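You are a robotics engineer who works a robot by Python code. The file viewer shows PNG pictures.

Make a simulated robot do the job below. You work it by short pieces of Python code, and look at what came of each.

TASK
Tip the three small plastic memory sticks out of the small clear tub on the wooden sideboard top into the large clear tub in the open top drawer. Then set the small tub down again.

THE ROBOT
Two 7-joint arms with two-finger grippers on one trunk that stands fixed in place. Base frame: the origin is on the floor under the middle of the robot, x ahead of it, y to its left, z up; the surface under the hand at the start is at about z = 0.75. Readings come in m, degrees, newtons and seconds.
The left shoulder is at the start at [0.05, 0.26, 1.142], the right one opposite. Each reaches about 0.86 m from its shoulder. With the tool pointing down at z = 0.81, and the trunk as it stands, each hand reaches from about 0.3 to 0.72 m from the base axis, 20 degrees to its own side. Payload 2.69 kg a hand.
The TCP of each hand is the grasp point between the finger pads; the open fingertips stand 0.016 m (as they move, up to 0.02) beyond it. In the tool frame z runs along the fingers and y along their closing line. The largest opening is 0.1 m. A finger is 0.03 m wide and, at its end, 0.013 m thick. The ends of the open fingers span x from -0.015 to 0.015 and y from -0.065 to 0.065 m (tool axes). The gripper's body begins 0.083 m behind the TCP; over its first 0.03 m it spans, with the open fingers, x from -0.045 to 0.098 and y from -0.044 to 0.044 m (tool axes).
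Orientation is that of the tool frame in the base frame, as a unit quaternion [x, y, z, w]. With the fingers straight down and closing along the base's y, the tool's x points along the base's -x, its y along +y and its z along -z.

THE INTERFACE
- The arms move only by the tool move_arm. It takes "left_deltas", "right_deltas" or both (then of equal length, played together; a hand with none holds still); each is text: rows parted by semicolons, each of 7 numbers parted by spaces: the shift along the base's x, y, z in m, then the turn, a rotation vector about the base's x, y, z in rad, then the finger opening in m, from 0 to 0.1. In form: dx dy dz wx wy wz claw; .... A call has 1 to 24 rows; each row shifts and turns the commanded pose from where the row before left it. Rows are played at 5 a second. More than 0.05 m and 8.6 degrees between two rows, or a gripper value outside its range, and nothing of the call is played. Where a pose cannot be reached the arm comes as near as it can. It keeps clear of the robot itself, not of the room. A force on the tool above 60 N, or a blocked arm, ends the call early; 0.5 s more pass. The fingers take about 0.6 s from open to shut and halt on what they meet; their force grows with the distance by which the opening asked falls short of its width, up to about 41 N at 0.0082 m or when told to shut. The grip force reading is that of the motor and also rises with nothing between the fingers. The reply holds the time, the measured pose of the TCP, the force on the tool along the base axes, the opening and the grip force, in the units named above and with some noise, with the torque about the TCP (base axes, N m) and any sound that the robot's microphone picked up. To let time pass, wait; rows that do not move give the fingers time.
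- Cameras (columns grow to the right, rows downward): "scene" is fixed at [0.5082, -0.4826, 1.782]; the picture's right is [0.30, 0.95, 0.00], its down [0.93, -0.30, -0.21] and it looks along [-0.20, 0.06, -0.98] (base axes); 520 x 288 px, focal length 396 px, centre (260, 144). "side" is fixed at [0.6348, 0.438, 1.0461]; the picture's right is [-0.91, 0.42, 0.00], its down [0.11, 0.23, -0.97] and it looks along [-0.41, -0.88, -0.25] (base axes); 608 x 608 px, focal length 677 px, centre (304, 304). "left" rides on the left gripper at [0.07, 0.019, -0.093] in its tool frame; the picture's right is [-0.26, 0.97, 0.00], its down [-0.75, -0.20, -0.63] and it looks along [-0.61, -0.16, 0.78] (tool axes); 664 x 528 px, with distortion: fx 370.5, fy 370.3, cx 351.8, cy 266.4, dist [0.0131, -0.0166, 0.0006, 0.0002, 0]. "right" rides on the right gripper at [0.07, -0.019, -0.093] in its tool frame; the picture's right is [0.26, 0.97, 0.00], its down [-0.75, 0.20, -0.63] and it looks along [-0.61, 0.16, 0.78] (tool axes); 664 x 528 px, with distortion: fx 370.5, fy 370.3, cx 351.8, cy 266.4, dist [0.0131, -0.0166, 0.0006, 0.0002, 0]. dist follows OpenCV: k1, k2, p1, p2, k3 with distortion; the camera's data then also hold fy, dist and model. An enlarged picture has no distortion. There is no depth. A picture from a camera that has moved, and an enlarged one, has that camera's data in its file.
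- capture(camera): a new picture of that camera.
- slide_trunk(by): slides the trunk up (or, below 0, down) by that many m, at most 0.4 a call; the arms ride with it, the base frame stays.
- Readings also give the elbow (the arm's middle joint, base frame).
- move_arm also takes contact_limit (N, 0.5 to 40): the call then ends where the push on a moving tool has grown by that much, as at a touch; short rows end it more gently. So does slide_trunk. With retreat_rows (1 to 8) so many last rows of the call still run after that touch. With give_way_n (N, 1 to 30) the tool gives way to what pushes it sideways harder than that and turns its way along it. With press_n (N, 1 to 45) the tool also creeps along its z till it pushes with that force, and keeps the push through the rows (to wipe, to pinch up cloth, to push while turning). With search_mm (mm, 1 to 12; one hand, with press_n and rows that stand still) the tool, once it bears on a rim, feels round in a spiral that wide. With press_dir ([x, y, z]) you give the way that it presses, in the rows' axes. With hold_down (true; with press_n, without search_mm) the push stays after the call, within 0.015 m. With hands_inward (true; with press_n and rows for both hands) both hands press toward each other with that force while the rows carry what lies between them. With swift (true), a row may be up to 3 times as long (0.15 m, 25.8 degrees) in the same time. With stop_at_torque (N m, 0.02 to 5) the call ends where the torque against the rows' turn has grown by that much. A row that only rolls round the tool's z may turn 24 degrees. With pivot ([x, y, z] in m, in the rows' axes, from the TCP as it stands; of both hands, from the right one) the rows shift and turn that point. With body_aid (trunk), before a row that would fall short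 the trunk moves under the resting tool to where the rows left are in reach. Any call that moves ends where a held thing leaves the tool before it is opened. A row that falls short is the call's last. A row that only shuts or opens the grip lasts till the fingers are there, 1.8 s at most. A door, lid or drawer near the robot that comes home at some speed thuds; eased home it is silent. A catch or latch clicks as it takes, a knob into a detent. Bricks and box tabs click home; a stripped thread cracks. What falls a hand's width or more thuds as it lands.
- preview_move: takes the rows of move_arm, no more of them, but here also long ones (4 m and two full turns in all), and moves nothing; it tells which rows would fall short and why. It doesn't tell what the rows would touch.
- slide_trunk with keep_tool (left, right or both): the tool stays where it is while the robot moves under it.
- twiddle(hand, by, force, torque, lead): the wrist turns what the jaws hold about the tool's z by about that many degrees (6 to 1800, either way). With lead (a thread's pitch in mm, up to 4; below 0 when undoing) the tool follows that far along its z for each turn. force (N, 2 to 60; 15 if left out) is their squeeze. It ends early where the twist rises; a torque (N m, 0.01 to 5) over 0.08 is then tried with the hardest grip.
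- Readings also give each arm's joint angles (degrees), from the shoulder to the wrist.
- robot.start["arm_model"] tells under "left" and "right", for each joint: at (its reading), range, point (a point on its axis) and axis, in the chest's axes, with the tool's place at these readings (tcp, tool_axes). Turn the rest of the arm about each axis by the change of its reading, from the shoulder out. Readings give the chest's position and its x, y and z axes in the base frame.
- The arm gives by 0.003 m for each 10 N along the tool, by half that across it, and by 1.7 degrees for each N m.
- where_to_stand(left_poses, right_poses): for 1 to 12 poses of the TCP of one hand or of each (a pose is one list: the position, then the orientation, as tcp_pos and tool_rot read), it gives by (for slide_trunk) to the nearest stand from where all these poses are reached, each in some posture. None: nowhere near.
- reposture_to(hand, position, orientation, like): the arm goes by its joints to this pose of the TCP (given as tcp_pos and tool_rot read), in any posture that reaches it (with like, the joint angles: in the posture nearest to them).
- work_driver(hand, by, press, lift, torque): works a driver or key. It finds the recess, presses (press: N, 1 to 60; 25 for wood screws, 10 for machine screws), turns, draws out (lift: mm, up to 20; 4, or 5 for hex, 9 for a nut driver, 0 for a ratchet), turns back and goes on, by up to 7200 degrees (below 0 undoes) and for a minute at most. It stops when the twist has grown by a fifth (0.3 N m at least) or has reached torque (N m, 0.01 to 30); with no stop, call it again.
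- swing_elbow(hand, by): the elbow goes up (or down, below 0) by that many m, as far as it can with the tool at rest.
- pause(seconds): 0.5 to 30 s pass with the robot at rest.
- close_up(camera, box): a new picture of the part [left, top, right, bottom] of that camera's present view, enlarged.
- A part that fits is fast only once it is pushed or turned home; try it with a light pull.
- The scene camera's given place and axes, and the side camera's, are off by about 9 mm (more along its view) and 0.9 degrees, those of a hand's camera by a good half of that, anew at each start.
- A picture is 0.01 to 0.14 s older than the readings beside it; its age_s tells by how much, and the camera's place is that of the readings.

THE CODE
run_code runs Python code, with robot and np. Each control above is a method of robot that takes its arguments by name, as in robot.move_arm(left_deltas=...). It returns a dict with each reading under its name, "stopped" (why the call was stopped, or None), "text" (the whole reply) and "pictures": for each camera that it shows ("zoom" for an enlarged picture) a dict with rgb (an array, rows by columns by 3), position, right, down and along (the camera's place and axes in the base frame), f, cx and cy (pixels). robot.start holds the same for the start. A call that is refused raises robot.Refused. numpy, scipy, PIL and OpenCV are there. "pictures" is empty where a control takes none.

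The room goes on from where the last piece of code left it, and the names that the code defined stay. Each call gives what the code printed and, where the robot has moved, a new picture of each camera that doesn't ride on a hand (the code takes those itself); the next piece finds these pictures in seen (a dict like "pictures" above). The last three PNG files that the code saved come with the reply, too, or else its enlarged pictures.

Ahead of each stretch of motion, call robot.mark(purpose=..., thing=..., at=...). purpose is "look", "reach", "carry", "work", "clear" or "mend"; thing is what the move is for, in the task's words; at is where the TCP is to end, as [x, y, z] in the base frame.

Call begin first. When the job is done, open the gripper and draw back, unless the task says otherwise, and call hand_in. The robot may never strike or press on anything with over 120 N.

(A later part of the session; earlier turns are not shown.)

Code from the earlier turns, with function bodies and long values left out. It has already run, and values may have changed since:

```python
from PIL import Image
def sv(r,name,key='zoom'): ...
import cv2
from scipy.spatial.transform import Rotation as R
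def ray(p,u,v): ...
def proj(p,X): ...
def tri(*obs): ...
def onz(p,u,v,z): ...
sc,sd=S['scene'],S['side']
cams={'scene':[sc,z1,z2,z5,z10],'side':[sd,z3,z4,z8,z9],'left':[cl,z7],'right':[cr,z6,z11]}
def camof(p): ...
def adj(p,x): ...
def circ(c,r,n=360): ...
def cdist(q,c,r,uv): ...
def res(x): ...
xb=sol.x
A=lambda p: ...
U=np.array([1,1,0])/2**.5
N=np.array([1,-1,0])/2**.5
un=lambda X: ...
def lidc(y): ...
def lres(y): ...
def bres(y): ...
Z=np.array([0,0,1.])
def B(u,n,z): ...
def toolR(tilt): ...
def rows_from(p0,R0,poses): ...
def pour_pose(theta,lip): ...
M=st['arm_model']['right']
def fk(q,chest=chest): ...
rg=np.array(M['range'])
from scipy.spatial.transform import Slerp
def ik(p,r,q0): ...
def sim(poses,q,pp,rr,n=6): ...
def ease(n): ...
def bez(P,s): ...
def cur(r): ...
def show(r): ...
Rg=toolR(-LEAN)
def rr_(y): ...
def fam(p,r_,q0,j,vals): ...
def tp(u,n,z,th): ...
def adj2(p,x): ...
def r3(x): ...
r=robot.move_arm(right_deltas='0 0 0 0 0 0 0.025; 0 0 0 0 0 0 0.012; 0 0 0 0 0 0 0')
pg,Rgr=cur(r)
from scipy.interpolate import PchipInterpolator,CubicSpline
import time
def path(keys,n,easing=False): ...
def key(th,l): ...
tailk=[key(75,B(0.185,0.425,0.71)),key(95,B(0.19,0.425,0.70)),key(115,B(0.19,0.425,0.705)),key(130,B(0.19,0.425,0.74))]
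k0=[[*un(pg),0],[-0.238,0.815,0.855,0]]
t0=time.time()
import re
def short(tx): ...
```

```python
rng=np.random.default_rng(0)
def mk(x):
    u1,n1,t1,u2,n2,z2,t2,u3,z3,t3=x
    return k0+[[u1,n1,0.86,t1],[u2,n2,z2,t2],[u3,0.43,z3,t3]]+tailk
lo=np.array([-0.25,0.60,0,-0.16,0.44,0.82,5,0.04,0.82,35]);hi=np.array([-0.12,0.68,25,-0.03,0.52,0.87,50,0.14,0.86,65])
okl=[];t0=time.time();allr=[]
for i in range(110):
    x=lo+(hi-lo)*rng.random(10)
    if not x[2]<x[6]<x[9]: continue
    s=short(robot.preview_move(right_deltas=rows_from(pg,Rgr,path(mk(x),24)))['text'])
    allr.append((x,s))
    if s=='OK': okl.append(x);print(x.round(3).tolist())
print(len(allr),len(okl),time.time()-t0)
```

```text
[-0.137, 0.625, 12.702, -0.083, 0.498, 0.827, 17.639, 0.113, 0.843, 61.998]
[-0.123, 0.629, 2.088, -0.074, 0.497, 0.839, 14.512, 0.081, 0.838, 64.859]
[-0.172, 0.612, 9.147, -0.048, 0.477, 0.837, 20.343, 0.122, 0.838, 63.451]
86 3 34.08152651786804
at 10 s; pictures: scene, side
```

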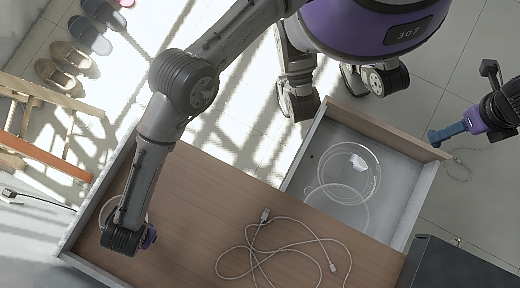

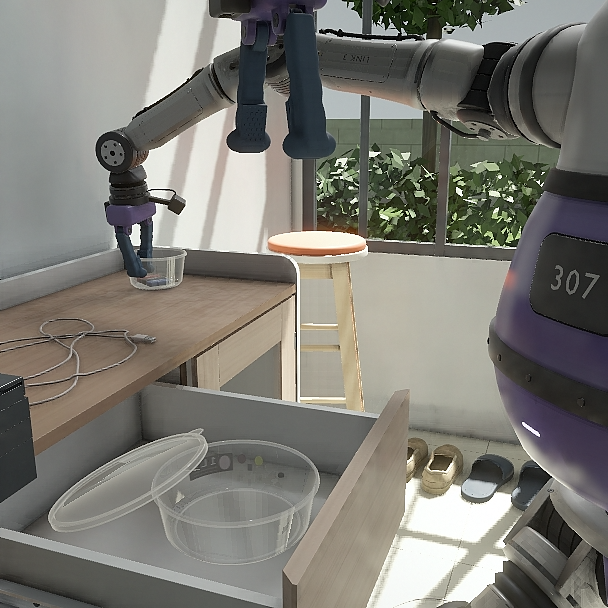

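```python
chest=np.array(r['chest position'])
def fk(q):
    Rr=np.eye(3);t=np.zeros(3);P=[];Ax=[]
    for i in range(7):
        a=np.array(M['axis'][i]);a=a/np.linalg.norm(a);p=np.array(M['point'][i])
        P.append(Rr@p+t+chest);Ax.append(Rr@a)
        Ri=R.from_rotvec(a*np.radians(q[i]-M['at'][i])).as_matrix()
        t=t+Rr@(p-Ri@p);Rr=Rr@Ri
    return Rr@np.array(M['tcp'])+t+chest,R.from_matrix(Rr@np.array(M['tool_axes']).T),np.array(P),np.array(Ax)
def dls(p,r_,q,lam=0.03):
    q=np.array(q,float)
    for it in range(30):
        a,b,P,Ax=fk(q);e=np.r_[p-a,(r_*b.inv()).as_rotvec()*0.3]
        if np.linalg.norm(e)<5e-4:break
        J=np.vstack([np.cross(Ax,a-P).T,Ax.T*0.3]);free=np.ones(7,bool)
        for _ in range(3):
            Jf=J*free;d=np.degrees(Jf.T@np.linalg.solve(Jf@Jf.T+lam**2*np.eye(6),e))
            bad=((q+d<rg[:,0])|(q+d>rg[:,1]))&free
            if not bad.any():break
            free&=~bad
        q=np.clip(q+d,rg[:,0],rg[:,1])
    return q,np.linalg.norm(e)
def trace(P,q,pp,rr,pr=True):
    for i,(p,r_,w) in enumerate(P):
        sl=Slerp([0,1],R.concatenate([rr,r_]))
        for s in (1/3,2/3,1): q,e=dls(pp+(p-pp)*s,sl(s),q)
        if pr: print(i+1,q.round(0),round(e,3),un(p).round(3),fk(q)[2][3].round(2))
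        pp,rr=p,r_
    return q
qg=np.array(r['right_joint angles'])
trace(path(mk(okl[0]),24),qg,pg,Rgr)
xm=np.mean(okl,0);print(xm.round(3))
ok2=[];n=0
for i in range(60):
    x=xm+rng.normal(size=10)*np.array([0.015,0.01,4,0.015,0.012,0.006,4,0.015,0.006,3])
    s=short(robot.preview_move(right_deltas=rows_from(pg,Rgr,path(mk(x),24)))['text']);allr.append((x,s))
    print(x.round(3).tolist(),s[:12],s[-32:])
```

```text
1 [-52. 125.  -7.  51. 145. -65.   9.] 0.0 [-0.239  0.82   0.849] [ 0.21 -0.53  1.18]
2 [-44. 125. -12.  59. 143. -63.  12.] 0.0 [-0.232  0.801  0.856] [ 0.19 -0.53  1.2 ]
3 [-34. 126. -18.  72. 141. -58.  17.] 0.0 [-0.214  0.767  0.858] [ 0.17 -0.53  1.23]
4 [-25. 129. -24.  85. 141. -52.  22.] 0.0 [-0.189  0.722  0.859] [ 0.15 -0.52  1.25]
5 [-18. 132. -29.  98. 141. -45.  26.] 0.0 [-0.162  0.675  0.86 ] [ 0.13 -0.51  1.28]
6 [-13. 135. -31. 109. 141. -39.  30.] 0.0 [-0.139  0.63   0.86 ] [ 0.12 -0.5   1.29]
7 [-12. 138. -33. 119. 140. -32.  34.] 0.0 [-0.122  0.585  0.853] [ 0.11 -0.49  1.31]
8 [-14. 142. -33. 128. 139. -22.  39.] 0.0 [-0.105  0.537  0.838] [ 0.13 -0.47  1.32]
9 [-17. 145. -31. 134. 138. -14.  43.] 0.0 [-0.087  0.502  0.828] [ 0.15 -0.46  1.33]
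10 [-18. 146. -29. 138. 139.  -9.  45.] 0.0 [-0.064  0.484  0.828] [ 0.15 -0.45  1.33]
11 [-18. 143. -27. 140. 139.  -4.  46.] 0.0 [-0.036  0.468  0.83 ] [ 0.15 -0.46  1.32]
12 [-18. 139. -24. 142. 139.   2.  46.] 0.0 [-0.006  0.455  0.834] [ 0.15 -0.48  1.31]
13 [-21. 134. -21. 143. 138.   9.  45.] 0.0 [0.028 0.445 0.838] [ 0.15 -0.5   1.28]
14 [-26. 129. -15. 143. 137.  15.  43.] 0.0 [0.063 0.437 0.841] [ 0.16 -0.52  1.25]
15 [-36. 125.  -6. 141. 137.  22.  42.] 0.0 [0.099 0.431 0.842] [ 0.18 -0.53  1.22]
16 [-49. 126.   8. 138. 138.  28.  42.] 0.0 [0.14  0.428 0.839] [ 0.21 -0.52  1.19]
17 [-63. 133.  20. 131. 139.  34.  44.] 0.0 [0.192 0.426 0.826] [ 0.26 -0.5   1.17]
18 [-66. 147.  17. 126. 132.  47.  59.] 0.0 [0.225 0.425 0.814] [ 0.31 -0.44  1.17]
19 [-66. 147.  13. 126. 123.  56.  64.] 0.017 [0.218 0.425 0.812] [ 0.31 -0.44  1.17]
20 [-66. 147.   6. 127. 114.  68.  69.] 0.04 [0.198 0.425 0.811] [ 0.31 -0.44  1.17]
21 [-66. 147.   1. 126. 107.  78.  71.] 0.063 [0.18  0.425 0.81 ] [ 0.31 -0.44  1.17]
22 [-66. 120.   8. 127.  87.  62.  71.] 0.093 [0.162 0.425 0.81 ] [ 0.21 -0.54  1.13]
23 [-66. 120.  10. 126.  85.  62.  72.] 0.121 [0.145 0.425 0.815] [ 0.21 -0.54  1.13]
24 [-66. 120.  14. 126.  84.  62.  73.] 0.15 [0.129 0.425 0.833] [ 0.21 -0.54  1.13]
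[-0.144  0.622  7.979 -0.069  0.491  0.834 17.498  0.105  0.839 63.436]
[-0.177, 0.636, 2.837, -0.066, 0.482, 0.83, 19.433, 0.09, 0.842, 64.578] OK OK
[-0.127, 0.619, 12.165, -0.043, 0.51, 0.838, 19.295, 0.148, 0.853, 61.136] row 19, 20,  joint 1, 2 at its end  0.008 7.0
[-0.13, 0.628, 8.268, -0.066, 0.497, 0.84, 18.373, 0.111, 0.848, 64.389] OK OK
[-0.136, 0.632, 14.512, -0.05, 0.495, 0.836, 12.604, 0.11, 0.833, 60.364] row 17, 18,  joint 1, 7 at its end  0.046 4.0
[-0.134, 0.621, 9.868, -0.078, 0.505, 0.835, 22.249, 0.116, 0.84, 62.0] row 19, 20,  joint 1, 2 at its end  0.006 7.0
[-0.144, 0.63, 10.77, -0.086, 0.503, 0.833, 20.759, 0.095, 0.843, 61.046] row 19, 20,  joint 1, 2 at its end  0.007 7.0
[-0.142, 0.619, 6.837, -0.077, 0.489, 0.824, 21.005, 0.12, 0.837, 59.297] OK OK
[-0.154, 0.632, 10.481, -0.073, 0.502, 0.828, 15.048, 0.113, 0.839, 61.668] OK OK
[-0.182, 0.629, 9.274, -0.095, 0.498, 0.834, 18.613, 0.12, 0.835, 65.577] row 19, 20,  joint 1, 2 at its end  0.005 6.0
[-0.134, 0.63, 14.523, -0.059, 0.484, 0.845, 13.069, 0.099, 0.834, 63.128] OK OK
[-0.128, 0.635, 9.833, -0.078, 0.484, 0.831, 21.31, 0.092, 0.845, 63.338] row 19, 20,  joint 1, 2 at its end  0.005 6.0
[-0.141, 0.637, 6.078, -0.044, 0.474, 0.829, 11.185, 0.094, 0.843, 65.649] OK OK
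[-0.139, 0.625, 3.286, -0.088, 0.495, 0.842, 16.042, 0.086, 0.83, 61.394] OK OK
[-0.12, 0.62, 3.827, -0.078, 0.485, 0.836, 14.858, 0.092, 0.838, 64.842] OK OK
[-0.133, 0.628, 6.149, -0.094, 0.481, 0.836, 12.164, 0.109, 0.836, 61.689] OK OK
[-0.127, 0.624, 13.46, -0.083, 0.504, 0.84, 5.518, 0.104, 0.849, 65.77] OK OK
[-0.151, 0.62, 2.767, -0.065, 0.469, 0.828, 21.975, 0.105, 0.837, 63.118] OK OK
[-0.103, 0.632, 4.876, -0.044, 0.49, 0.839, 15.152, 0.091, 0.844, 61.129] OK OK
[-0.156, 0.631, 3.331, -0.09, 0.497, 0.823, 14.491, 0.1, 0.831, 60.084] OK OK
[-0.134, 0.625, 4.196, -0.061, 0.509, 0.827, 17.743, 0.135, 0.843, 65.876] OK OK
[-0.147, 0.614, 12.552, -0.059, 0.49, 0.831, 10.507, 0.108, 0.835, 63.04] OK OK
[-0.134, 0.63, 10.855, -0.035, 0.505, 0.83, 14.225, 0.14, 0.836, 63.304] row 17, 18,  joint 1, 7 at its end  0.041 4.0
[-0.118, 0.639, 7.76, -0.065, 0.471, 0.829, 16.037, 0.105, 0.838, 63.893] OK OK
[-0.111, 0.627, 9.214, -0.068, 0.489, 0.842, 13.533, 0.104, 0.833, 63.697] OK OK
[-0.142, 0.631, 12.77, -0.059, 0.51, 0.844, 18.76, 0.111, 0.828, 64.397] OK OK
[-0.144, 0.605, 6.253, -0.054, 0.476, 0.842, 19.397, 0.102, 0.839, 65.926] OK OK
[-0.166, 0.643, 4.725, -0.08, 0.506, 0.839, 22.8, 0.121, 0.842, 59.607] row 19, 20,  joint 1, 2 at its end  0.007 7.0
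[-0.151, 0.624, 7.91, -0.099, 0.503, 0.845, 23.355, 0.09, 0.842, 57.056] row 19, 20,  joint 1, 2 at its end  0.007 7.0
[-0.119, 0.603, 9.621, -0.051, 0.506, 0.836, 11.796, 0.104, 0.838, 64.541] OK OK
[-0.129, 0.629, 16.465, -0.059, 0.486, 0.844, 16.24, 0.11, 0.841, 56.556] row 19, 20,  joint 1, 2 at its end  0.005 6.0
[-0.14, 0.625, 7.14, -0.071, 0.475, 0.835, 23.51, 0.103, 0.836, 61.613] row 19, 20,  joint 1, 2 at its end  0.006 6.0
[-0.114, 0.609, 11.359, -0.067, 0.514, 0.842, 17.145, 0.082, 0.848, 67.81] row 19, 20,  joint 1, 2 at its end  0.004 5.0
[-0.161, 0.63, 4.776, -0.08, 0.472, 0.84, 18.583, 0.113, 0.848, 65.442] OK OK
[-0.135, 0.63, 3.721, -0.069, 0.476, 0.829, 17.131, 0.121, 0.852, 60.18] OK OK
[-0.141, 0.621, 10.088, -0.06, 0.495, 0.828, 19.077, 0.119, 0.836, 69.37] OK OK
[-0.148, 0.616, 9.164, -0.072, 0.474, 0.834, 23.881, 0.136, 0.836, 66.152] row 19, 20,  joint 1, 2 at its end  0.004 6.0
[-0.142, 0.625, 13.048, -0.056, 0.493, 0.829, 13.002, 0.105, 0.841, 64.946] OK OK
[-0.132, 0.632, -1.633, -0.055, 0.478, 0.841, 18.845, 0.115, 0.836, 64.284] OK OK
[-0.172, 0.633, 6.656, -0.107, 0.504, 0.844, 13.994, 0.124, 0.835, 56.636] row 19, 20,  joint 1, 2 at its end  0.005 6.0
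[-0.149, 0.625, 8.513, -0.067, 0.494, 0.836, 16.634, 0.096, 0.838, 62.381] OK OK
[-0.149, 0.611, 5.809, -0.067, 0.495, 0.834, 16.764, 0.114, 0.844, 65.476] OK OK
[-0.17, 0.618, 10.802, -0.061, 0.499, 0.836, 14.084, 0.124, 0.831, 66.393] OK OK
[-0.144, 0.607, 6.394, -0.05, 0.484, 0.827, 16.343, 0.093, 0.832, 64.749] OK OK
[-0.132, 0.617, 10.073, -0.074, 0.49, 0.835, 23.471, 0.113, 0.833, 64.983] row 19, 20,  joint 1, 2 at its end  0.005 6.0
[-0.147, 0.617, 4.62, -0.069, 0.49, 0.832, 11.934, 0.08, 0.84, 63.971] OK OK
[-0.111, 0.62, 12.065, -0.051, 0.49, 0.835, 15.779, 0.132, 0.83, 63.317] row 19, 20,  joint 1, 2 at its end  0.005 6.0
[-0.123, 0.621, 5.695, -0.065, 0.497, 0.838, 18.625, 0.117, 0.845, 60.115] OK OK
[-0.15, 0.631, 9.933, -0.065, 0.499, 0.84, 14.066, 0.087, 0.833, 69.012] OK OK
[-0.16, 0.62, 7.237, -0.053, 0.47, 0.834, 22.356, 0.122, 0.842, 62.653] OK OK
[-0.118, 0.605, 11.903, -0.061, 0.498, 0.836, 18.319, 0.119, 0.833, 59.696] row 19, 20,  joint 1, 2 at its end  0.007 7.0
[-0.142, 0.623, 8.634, -0.045, 0.484, 0.839, 19.036, 0.141, 0.831, 61.798] row 19, 20,  joint 1, 2 at its end  0.007 7.0
[-0.151, 0.635, 4.699, -0.044, 0.51, 0.839, 19.248, 0.082, 0.841, 59.144] OK OK
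[-0.149, 0.624, 6.743, -0.054, 0.489, 0.825, 13.258, 0.086, 0.838, 67.179] OK OK
[-0.136, 0.625, 2.837, -0.033, 0.491, 0.849, 14.028, 0.097, 0.855, 60.211] OK OK
[-0.138, 0.619, 4.725, -0.036, 0.479, 0.84, 21.915, 0.09, 0.828, 58.094] OK OK
[-0.156, 0.624, 9.321, -0.071, 0.49, 0.84, 20.571, 0.111, 0.836, 65.769] row 19, 20,  joint 1, 2 at its end  0.004 6.0
[-0.141, 0.615, 5.671, -0.05, 0.513, 0.831, 9.186, 0.114, 0.834, 65.633] OK OK
[-0.15, 0.644, 8.428, -0.055, 0.476, 0.817, 18.039, 0.109, 0.844, 61.775] OK OK
[-0.163, 0.606, 10.191, -0.058, 0.48, 0.831, 14.585, 0.077, 0.841, 65.974] OK OK
[-0.147, 0.608, 7.186, -0.048, 0.516, 0.836, 14.342, 0.076, 0.83, 63.169] OK OK
at 10 s; pictures: scene, side
```

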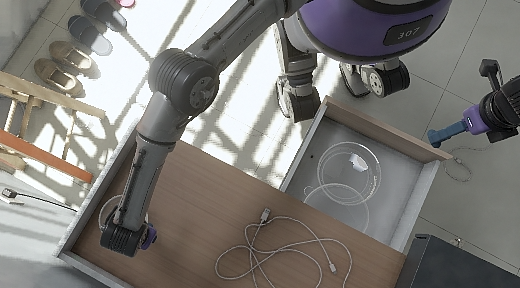

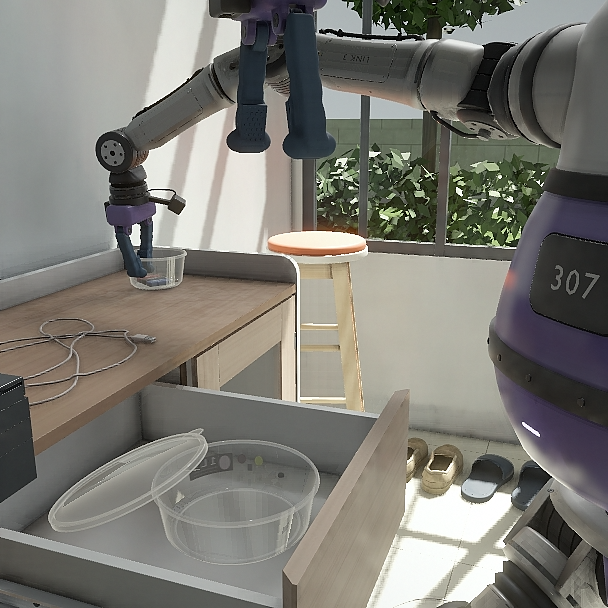

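```python
keys=[[*un(pg),0],[-0.240,0.824,0.83,0],[-0.228,0.795,0.857,0],[-0.147,0.645,0.86,0]]
P=path(keys,12,easing=True)
rows=rows_from(pg,Rgr,P)
pv=robot.preview_move(right_deltas=rows);print(pv['text'])
if 'every row is in reach' in pv['text']:
    robot.mark(purpose='carry',thing='small clear tub',at=pour_pose(75,B(0.185,0.425,0.71))[0].round(3).tolist())
    r=robot.move_arm(right_deltas=rows);show(r)
    c6=sv(robot.capture(camera='right'),'c6.png','right')
    u_,v_=proj(sd,cur(r)[0])[0]
    s4=sv(robot.close_up(camera='side',box=[int(u_-60),int(v_-70),int(u_+80),int(v_+70)]),'s4.png')
```

```text
every row is in reach
None {'tcp_pos': [0.3519, -0.56, 0.8607], 'tool_rot': [0.382, 0.922, -0.064, -0.025], 'force': [0.0, 0.0, 0.3], 'wrist_torque': [0.01, 0.01, 0.05], 'width': 0.0039, 'grasp_force': 38.2, 'joint angles': [-18.6, 133.2, -22.3, 105.4, 124.8, -50.1, 45.7], 'elbow': [0.1362, -0.5058, 1.2809]} 12.8 [-0.0009, 0.0002, 1.0775]
{'position': array([ 0.2958, -0.5146,  0.9545]), 'right': array([ 0.4938,  0.8592, -0.134 ]), 'down': array([ 0.7323, -0.3278,  0.5969]), 'along': array([ 0.469 , -0.3929, -0.7909]), 'f': 370.5, 'cx': 351.8, 'cy': 266.4, 'fy': 370.3, 'dist': array([ 0.0131, -0.0166,  0.0006,  0.0002,  0.    ]), 'model': 'radial', 'age_s': 0.081} (528, 664, 3)
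{'position': array([0.6348, 0.438 , 1.0461]), 'right': array([-0.908,  0.419,  0.   ]), 'down': array([ 0.1065,  0.2307, -0.9672]), 'along': array([-0.4052, -0.8782, -0.2541]), 'f': 2938.5, 'cx': 720.9, 'cy': 534.2, 'age_s': 0.102} (608, 608, 3)
at 13 s; pictures: scene, side, c6.png, s4.png
```

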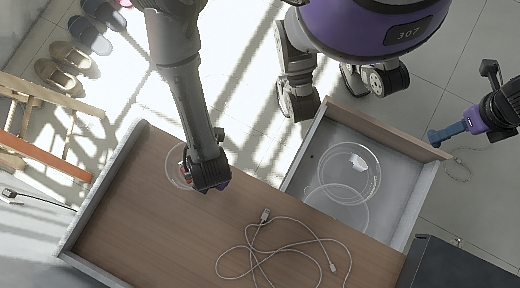

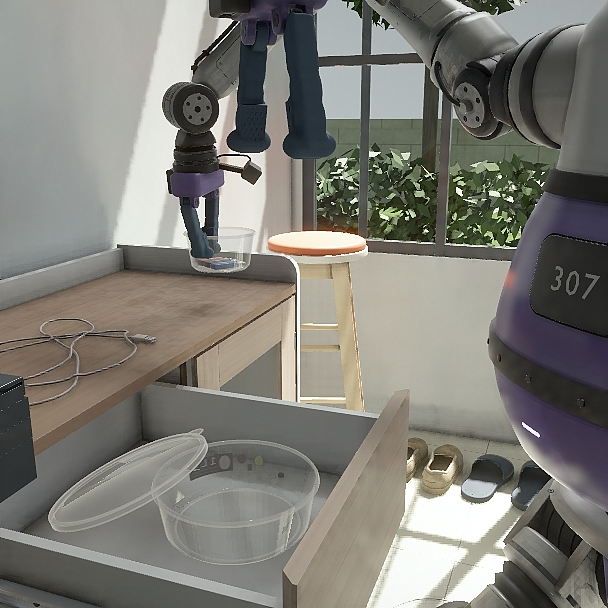

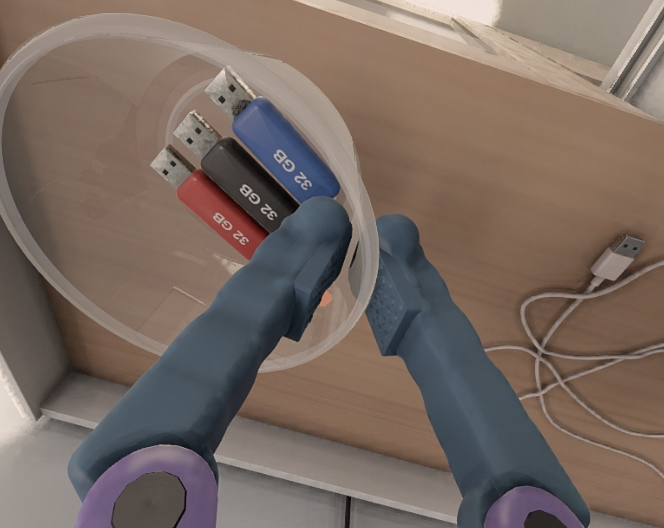

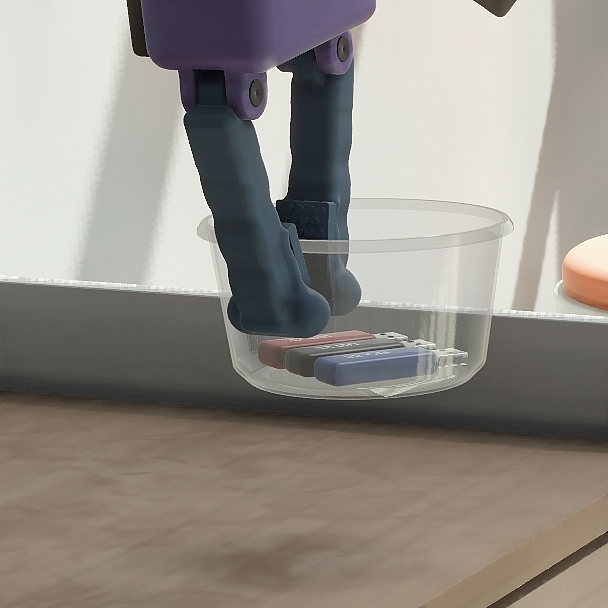

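```python
p2,R2=cur(r);chest=np.array(r['chest position'])
LU,LN=0.195,0.425
tailk=[key(th,B(LU,LN,z)) for th,z in [(76,0.705),(90,0.695),(103,0.695),(115,0.705),(128,0.735)]]
def mk2(x):
    u2,n2,z2,t2,u3,z3,t3=x
    return [[*un(p2),0],[-0.125,0.58,0.855,2],[u2,n2,z2,t2],[u3,0.432,z3,t3],tailk[0]]
def full(x,n=20):
    return path(mk2(x),n,easing=True)+[tp(*k) for k in tailk[1:]]
def mx(P,p,r_):
    m=[0,0]
    for q,s,w in P:
        m=[max(m[0],np.linalg.norm(q-p)),max(m[1],np.degrees((s*r_.inv()).magnitude()))];p,r_=q,s
    return np.round(m,3)
for t2 in (8,14,20):
  for u3,t3 in ((0.06,48),(0.08,55),(0.08,62),(0.10,58),(0.10,65),(0.13,62)):
    row=[]
    for u2,n2 in ((-0.08,0.48),(-0.06,0.49),(-0.04,0.5)):
        x=[u2,n2,0.835,t2,u3,0.84,t3]
        row.append(short(robot.preview_move(right_deltas=rows_from(p2,R2,full(x)))['text'])[:10])
    print(t2,u3,t3,row,mx(full(x)[:20],p2,R2))
```

```text
8 0.06 48 ['OK', 'OK', 'OK'] [ 0.042 10.703]
8 0.08 55 ['OK', 'OK', 'OK'] [ 0.042 11.116]
8 0.08 62 ['OK', 'OK', 'OK'] [ 0.042 12.131]
8 0.1 58 ['OK', 'OK', 'OK'] [ 0.042 10.854]
8 0.1 65 ['OK', 'OK', 'OK'] [ 0.042 11.968]
8 0.13 62 ['OK', 'OK', 'OK'] [ 0.042 10.311]
14 0.06 48 ['OK', 'OK', 'OK'] [0.039 9.173]
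14 0.08 55 ['OK', 'OK', 'OK'] [0.039 9.682]
14 0.08 62 ['OK', 'OK', 'OK'] [ 0.04  10.811]
14 0.1 58 ['OK', 'OK', 'OK'] [0.039 9.49 ]
14 0.1 65 ['OK', 'OK', 'OK'] [ 0.04  10.714]
14 0.13 62 ['OK', 'OK', 'OK'] [0.039 9.082]
20 0.06 48 ['OK', 'OK', 'OK'] [0.035 7.894]
20 0.08 55 ['OK', 'OK', 'OK'] [0.035 8.531]
20 0.08 62 ['OK', 'OK', 'OK'] [0.036 9.816]
20 0.1 58 ['OK', 'OK', 'OK'] [0.035 8.398]
20 0.1 65 ['OK', 'OK', 'OK'] [0.036 9.76 ]
20 0.13 62 ['OK', 'OK', 'OK'] [0.035 8.1  ]
at 13 s; pictures: scene, side
```

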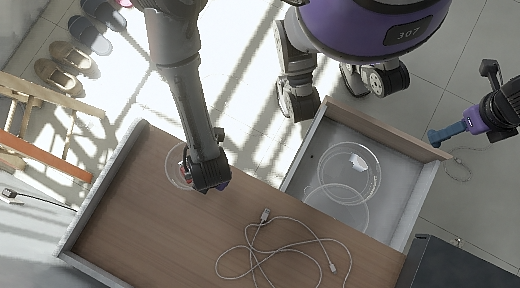

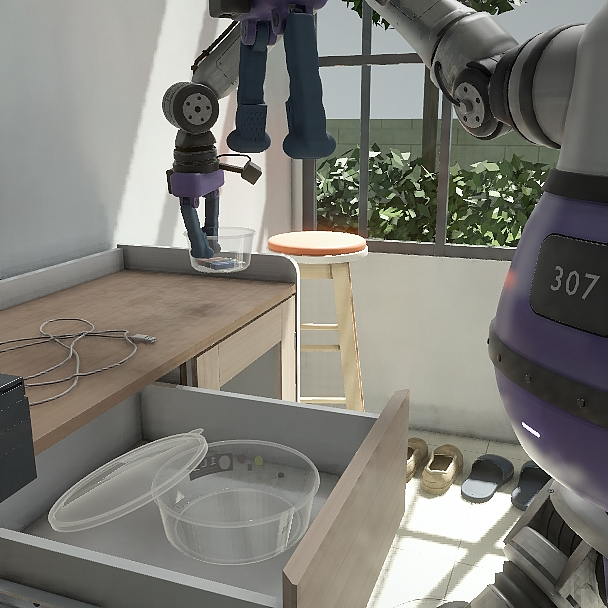

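```python
def tubpts(p,r_):
    D=r_*Rg.inv();c=np.array([0,0,0.013])-0.054*U
    pts=np.vstack([circ(c,0.059,36),circ(c-0.057*Z,0.047,36)])
    return p+D.apply(pts)
def clear(pts):
    q=np.stack([pts@U,pts@N,pts[:,2]],1)
    boxes={'top':([-0.39,0.588,0],[0.38,1,0.752]),'sideR':([0.005,0.3,0.58],[0.03,0.6,0.70]),'front':([0.011,0.288,0.57],[0.39,0.309,0.737]),'big':([0.079,0.355,0.6],[0.26,0.535,0.667]),'lid':([0.09,0.486,0.6],[0.25,0.6,0.687])}
    return {k:round(float(np.linalg.norm(np.maximum(0,np.maximum(np.array(a)-q,q-np.array(b))),axis=1).min()),3) for k,(a,b) in boxes.items()}
def handpts(p,r_):
    L=[[x,y,z] for x in(-0.045,0.03) for y in(-0.044,0.044) for z in np.linspace(-0.083,-0.115,3)]
    L+=[[x,y,z] for x in(0.05,0.098) for y in(-0.04,0.0) for z in(-0.083,-0.125)]
    L+=[[0.045*np.cos(a),0.045*np.sin(a),z] for a in np.linspace(0,6.28,24) for z in np.linspace(-0.115,-0.25,14)]
    return p+r_.apply(np.array(L))
for t2,u3,t3 in ((14,0.08,40),(14,0.10,45),(17,0.08,48),(17,0.1,52),(20,0.08,48),(20,0.12,50)):
    x=[-0.06,0.49,0.835,t2,u3,0.84,t3]
    P=path(mk2(x),24,easing=True)
    cl_=[clear(tubpts(p,r_)) for p,r_,w in P]
    print(t2,u3,t3,short(robot.preview_move(right_deltas=rows_from(p2,R2,full(x)))['text'])[:30],short(robot.preview_move(right_deltas=rows_from(p2,R2,P))['text'])[:30],mx(P,p2,R2),{k:min(c[k] for c in cl_) for k in cl_[0]})
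for k in tailk:
    p,r_,w=tp(*k);print(k[3],clear(tubpts(p,r_)),clear(handpts(p,r_)))
```

```text
14 0.08 40 OK OK [0.033 5.759] {'top': 0.043, 'sideR': 0.042, 'front': 0.059, 'big': 0.033, 'lid': 0.037}
14 0.1 45 OK OK [0.032 5.927] {'top': 0.044, 'sideR': 0.041, 'front': 0.059, 'big': 0.033, 'lid': 0.037}
17 0.08 48 OK OK [0.03  6.273] {'top': 0.042, 'sideR': 0.038, 'front': 0.059, 'big': 0.033, 'lid': 0.037}
17 0.1 52 OK OK [0.03  6.293] {'top': 0.042, 'sideR': 0.037, 'front': 0.059, 'big': 0.033, 'lid': 0.037}
20 0.08 48 OK OK [0.032 5.717] {'top': 0.04, 'sideR': 0.038, 'front': 0.059, 'big': 0.033, 'lid': 0.037}
20 0.12 50 OK OK [0.035 5.552] {'top': 0.04, 'sideR': 0.039, 'front': 0.059, 'big': 0.033, 'lid': 0.037}
76 {'top': 0.104, 'sideR': 0.164, 'front': 0.059, 'big': 0.033, 'lid': 0.037} {'top': 0.127, 'sideR': 0.132, 'front': 0.068, 'big': 0.132, 'lid': 0.113}
90 {'top': 0.104, 'sideR': 0.165, 'front': 0.058, 'big': 0.025, 'lid': 0.029} {'top': 0.12, 'sideR': 0.084, 'front': 0.044, 'big': 0.106, 'lid': 0.087}
103 {'top': 0.104, 'sideR': 0.16, 'front': 0.058, 'big': 0.025, 'lid': 0.029} {'top': 0.118, 'sideR': 0.044, 'front': 0.025, 'big': 0.084, 'lid': 0.068}
115 {'top': 0.104, 'sideR': 0.152, 'front': 0.059, 'big': 0.035, 'lid': 0.036} {'top': 0.118, 'sideR': 0.015, 'front': 0.018, 'big': 0.068, 'lid': 0.056}
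128 {'top': 0.107, 'sideR': 0.152, 'front': 0.066, 'big': 0.066, 'lid': 0.06} {'top': 0.118, 'sideR': 0.002, 'front': 0.018, 'big': 0.067, 'lid': 0.058}
at 13 s; pictures: scene, side
```

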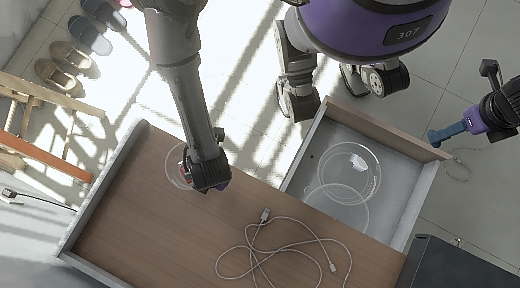

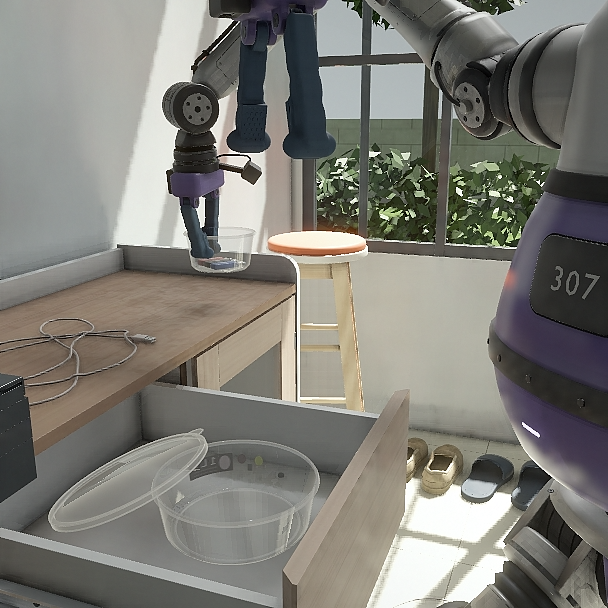

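```python
x=[-0.06,0.49,0.838,16,0.08,0.842,46]
P=path(mk2(x),24,easing=True);rows=rows_from(p2,R2,P)
a=short(robot.preview_move(right_deltas=rows_from(p2,R2,full(x)))['text']);b=short(robot.preview_move(right_deltas=rows)['text']);print(a,b)
if a==b=='OK':
    robot.mark(purpose='carry',thing='small clear tub',at=P[-1][0].round(3).tolist())
    r=robot.move_arm(right_deltas=rows);show(r);print(P[-1][0],P[-1][1].as_quat());print(r['text'][-400:])
    c7=sv(robot.capture(camera='right'),'c7.png','right')
    l7=sv(robot.capture(camera='left'),'l7.png','left')
    s5=sv(robot.close_up(camera='side',box=[110,290,400,580]),'s5.png')
```

```text
OK OK
None {'tcp_pos': [0.4659, -0.1355, 0.8092], 'tool_rot': [0.317, 0.767, 0.516, 0.212], 'force': [0.3, 0.2, -0.6], 'wrist_torque': [0.0, 0.01, -0.05], 'width': 0.0039, 'grasp_force': 38.0, 'joint angles': [8.5, 45.9, -32.5, 123.8, 41.8, -31.9, 91.7], 'elbow': [0.0991, -0.49, 0.8468]} 18.7 [-0.0009, 0.0002, 1.0779]
[ 0.46612479 -0.13491597  0.8086    ] [0.31725894 0.76593084 0.51662688 0.21399386]
ight_wrist_torque: [0.0, 0.01, -0.05]
right_width: 0.0039
right_grasp_force: 38.0
right_joint angles: [8.5, 45.9, -32.5, 123.8, 41.8, -31.9, 91.7]
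right_elbow: [0.0991, -0.49, 0.8468]
right joints allow a turn about the tool's z of: [120.0, -360.0]
trunk travel left (down, up): [-0.137, 0.186]
chest position: [-0.0009, 0.0002, 1.0779]
chest axes: [[1.0, 0.0, 0.0], [0.0, 1.0, 0.0], [0.0, 0.0, 1.0]]
{'position': array([ 0.3491, -0.1518,  0.8257]), 'right': array([0.0726, 0.4404, 0.8949]), 'down': array([ 0.1741, -0.889 ,  0.4234]), 'along': array([ 0.9821,  0.125 , -0.1412]), 'f': 370.5, 'cx': 351.8, 'cy': 266.4, 'fy': 370.3, 'dist': array([ 0.0131, -0.0166,  0.0006,  0.0002,  0.    ]), 'model': 'radial', 'age_s': 0.076} (528, 664, 3)
{'position': array([ 0.3727, -0.0296,  1.1264]), 'right': array([0.2575, 0.9663, 0.0013]), 'down': array([ 0.7501, -0.2007,  0.6301]), 'along': array([ 0.6091, -0.1613, -0.7765]), 'f': 370.5, 'cx': 351.8, 'cy': 266.4, 'fy': 370.3, 'dist': array([ 0.0131, -0.0166,  0.0006,  0.0002,  0.    ]), 'model': 'radial', 'age_s': 0.107} (528, 664, 3)
{'position': array([0.6348, 0.438 , 1.0461]), 'right': array([-0.908,  0.419,  0.   ]), 'down': array([ 0.1065,  0.2307, -0.9672]), 'along': array([-0.4052, -0.8782, -0.2541]), 'f': 1418.6, 'cx': 406.7, 'cy': 29.4, 'age_s': 0.097} (608, 608, 3)
at 19 s; pictures: scene, side, c7.png, l7.png, s5.png
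```

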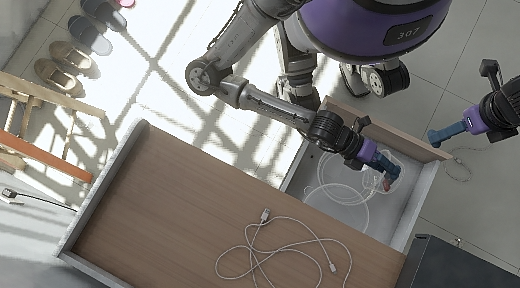

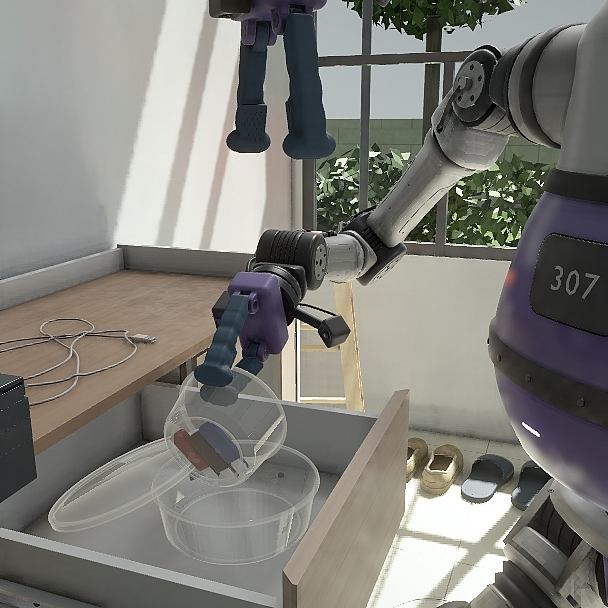

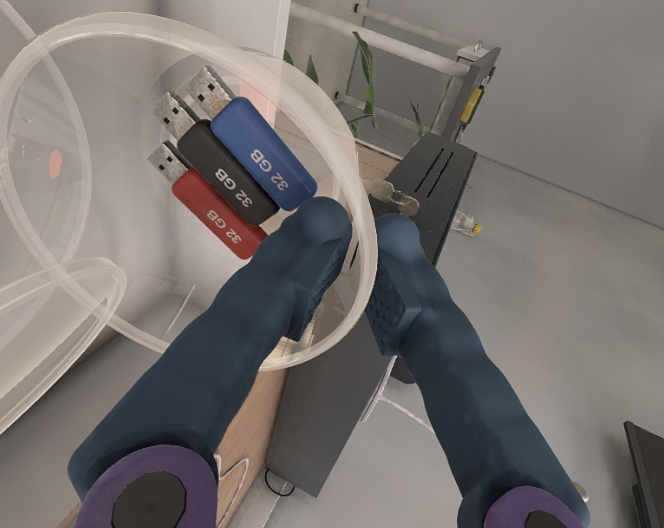

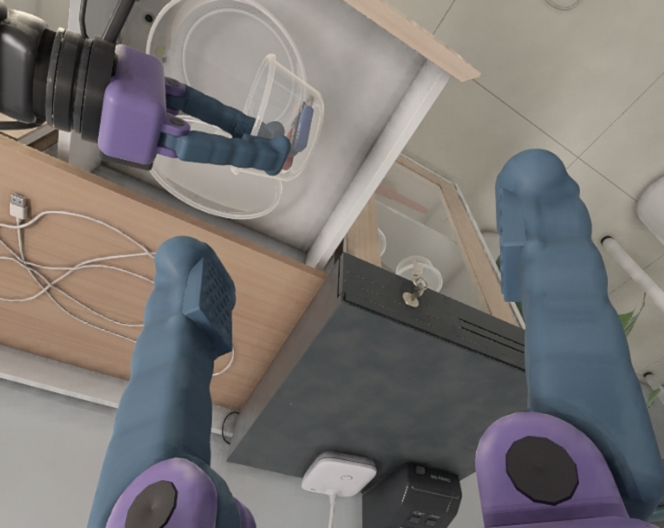

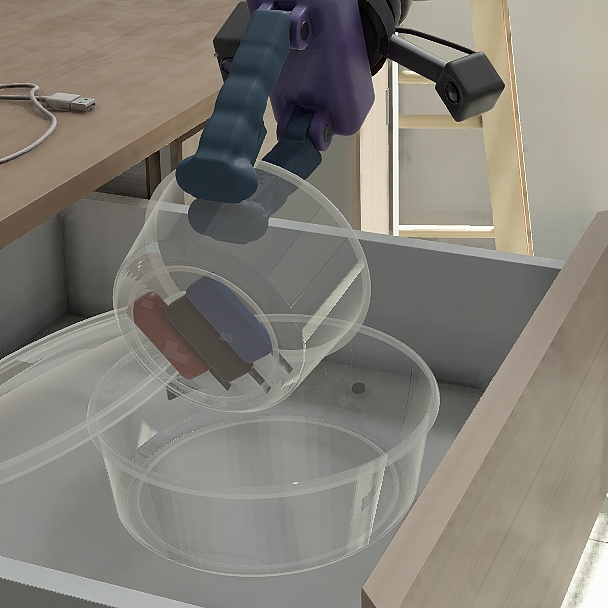

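```python
p3,R3=cur(r)
cams['left'].append(l7);cams['side'].append(s5);cams['right'].append(c7)
def overlay(p,name,extra=[]):
    im=p['rgb'].copy()
    for Pp,col in [(circ(xb[-8:-5],xb[-5],60),(0,255,0)),(tubpts(p3,R3),(255,0,0)),(np.array([B(LU,LN,0.705),B(LU,LN,0.667),B(LU,LN,0.61)]),(255,255,0))]:
        for u,v in proj(A(p),Pp):
            if abs(u)<2000 and abs(v)<2000: cv2.circle(im,(int(u),int(v)),1 if len(Pp)>5 else 3,col,-1)
    Image.fromarray(im).save(name)
overlay(l7,'o1.png');overlay(s5,'o2.png')
zl=PchipInterpolator([76,90,103,115,128],[0.705,0.695,0.696,0.709,0.75])
def pp_(th): return (*pour_pose(th,B(LU,LN,float(zl(th)))),0.0)
P=[pp_(76+(113-76)*s) for s in ease(16)]
print(short(robot.preview_move(right_deltas=rows_from(p3,R3,P))['text']),clear(handpts(*P[-1][:2])))
q=trace(P,np.array(r['right_joint angles']),p3,R3)
```

```text
OK {'top': 0.118, 'sideR': 0.023, 'front': 0.018, 'big': 0.074, 'lid': 0.06}
1 [  8.  46. -32. 124.  42. -31.  92.] 0.0 [0.234 0.425 0.808] [ 0.1  -0.49  0.84]
2 [  7.  46. -32. 124.  42. -29.  91.] 0.0 [0.232 0.425 0.808] [ 0.1  -0.49  0.85]
3 [  6.  47. -32. 123.  42. -26.  91.] 0.0 [0.228 0.425 0.807] [ 0.09 -0.49  0.85]
4 [  4.  48. -32. 123.  42. -22.  90.] 0.0 [0.224 0.425 0.806] [ 0.08 -0.5   0.85]
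5 [  3.  49. -32. 122.  43. -17.  88.] 0.0 [0.219 0.425 0.805] [ 0.08 -0.5   0.85]
6 [  1.  50. -33. 122.  44. -10.  87.] 0.0 [0.213 0.425 0.805] [ 0.07 -0.51  0.86]
7 [  0.  52. -34. 121.  45.  -4.  86.] 0.0 [0.206 0.425 0.805] [ 0.07 -0.51  0.87]
8 [ -0.  54. -36. 120.  45.   3.  86.] 0.0 [0.199 0.425 0.806] [ 0.06 -0.52  0.87]
9 [ -0.  55. -38. 118.  44.  10.  87.] 0.0 [0.192 0.425 0.806] [ 0.06 -0.52  0.88]
10 [ -1.  56. -40. 117.  43.  17.  87.] 0.0 [0.186 0.425 0.806] [ 0.06 -0.53  0.88]
11 [ -1.  56. -41. 115.  41.  22.  88.] 0.0 [0.18  0.425 0.806] [ 0.06 -0.53  0.88]
12 [ -1.  56. -42. 114.  40.  27.  89.] 0.0 [0.174 0.425 0.808] [ 0.06 -0.53  0.88]
13 [ -1.  56. -43. 113.  39.  30.  89.] 0.0 [0.17  0.425 0.809] [ 0.06 -0.53  0.88]
14 [ -1.  56. -43. 113.  39.  33.  90.] 0.0 [0.167 0.425 0.811] [ 0.06 -0.53  0.88]
15 [ -2.  56. -43. 112.  38.  34.  90.] 0.0 [0.165 0.425 0.812] [ 0.06 -0.53  0.88]
16 [ -2.  56. -43. 112.  38.  35.  90.] 0.0 [0.164 0.425 0.812] [ 0.06 -0.53  0.88]
at 19 s; pictures: scene, side, o1.png, o2.png
```

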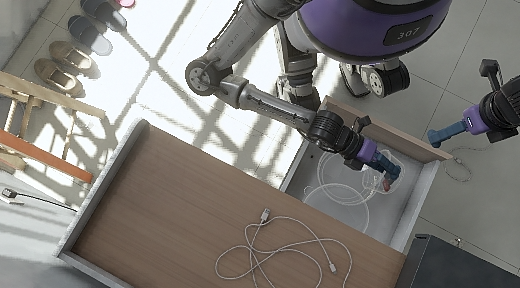

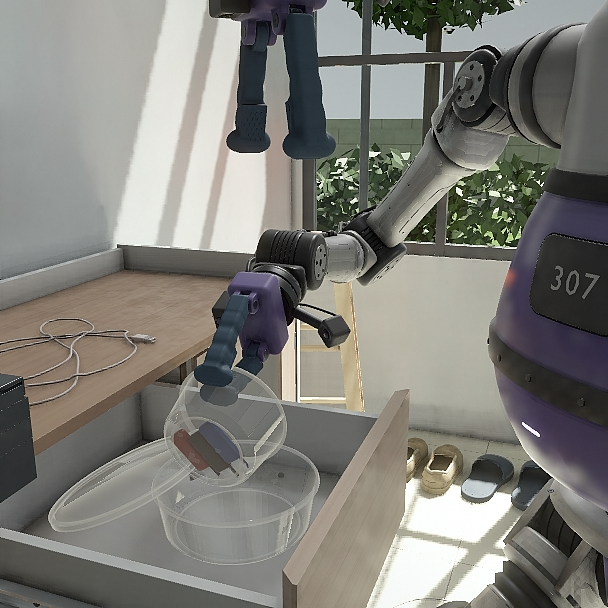

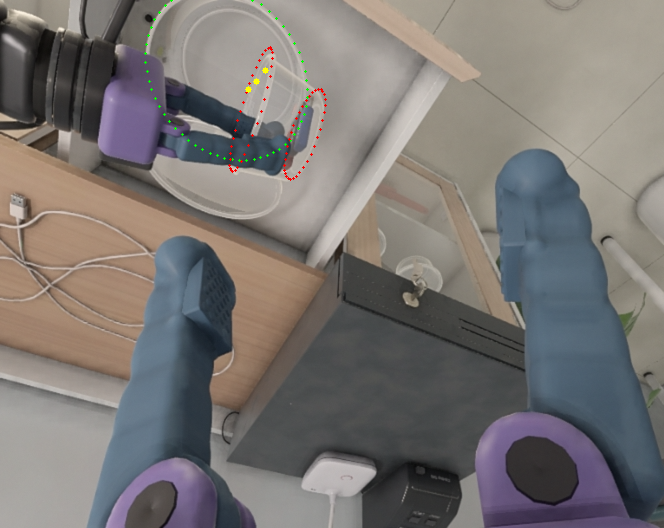

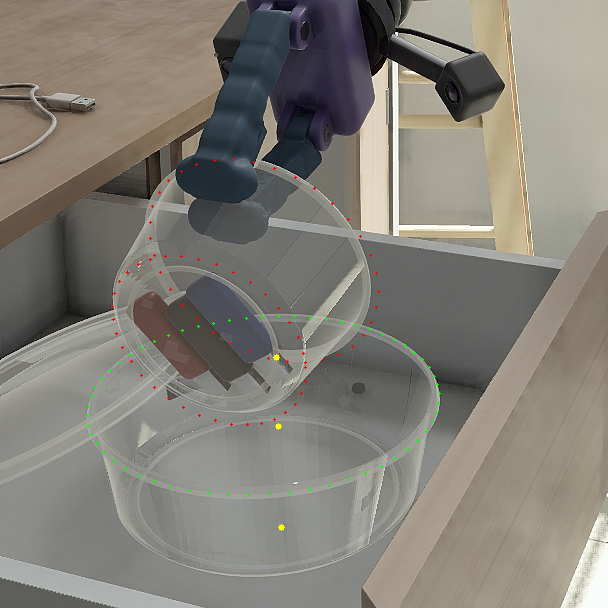

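```python
robot.mark(purpose='work',thing='tip the memory sticks into the large clear tub',at=P[-1][0].round(3).tolist())
r=robot.move_arm(right_deltas=rows_from(p3,R3,P+[P[-1]]));show(r);print([l for l in r['text'].split('\n') if 'sound' in l or 'heard' in l])
c8=sv(robot.capture(camera='right'),'c8.png','right')
l8=sv(robot.close_up(camera='left',box=[0,0,400,260]),'l8.png')
s6=sv(robot.close_up(camera='side',box=[110,290,400,580]),'s6.png')
```

```text
None {'tcp_pos': [0.4162, -0.1844, 0.8115], 'tool_rot': [0.231, 0.562, 0.733, 0.304], 'force': [0.7, 0.6, 0.8], 'wrist_torque': [-0.04, 0.01, 0.01], 'width': 0.0039, 'grasp_force': 38.0, 'joint angles': [-1.1, 56.1, -44.1, 111.8, 38.7, 35.0, 89.3], 'elbow': [0.061, -0.5274, 0.8791]} 22.1 [-0.0009, 0.0002, 1.0779]
[]
{'position': array([ 0.3053, -0.1948,  0.7688]), 'right': array([-0.3642,  0.0066,  0.9313]), 'down': array([ 0.0654, -0.9974,  0.0327]), 'along': array([0.929 , 0.0729, 0.3628]), 'f': 370.5, 'cx': 351.8, 'cy': 266.4, 'fy': 370.3, 'dist': array([ 0.0131, -0.0166,  0.0006,  0.0002,  0.    ]), 'model': 'radial', 'age_s': 0.098} (528, 664, 3)
{'position': array([ 0.3727, -0.0296,  1.1264]), 'right': array([0.2575, 0.9663, 0.0012]), 'down': array([ 0.7502, -0.2007,  0.63  ]), 'along': array([ 0.609 , -0.1613, -0.7765]), 'f': 605.1, 'cx': 585.2, 'cy': 463.5, 'age_s': 0.08} (524, 664, 3)
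{'position': array([0.6348, 0.438 , 1.0461]), 'right': array([-0.908,  0.419,  0.   ]), 'down': array([ 0.1065,  0.2307, -0.9672]), 'along': array([-0.4052, -0.8782, -0.2541]), 'f': 1418.6, 'cx': 406.7, 'cy': 29.4, 'age_s': 0.104} (608, 608, 3)
at 23 s; pictures: scene, side, c8.png, l8.png, s6.png
```

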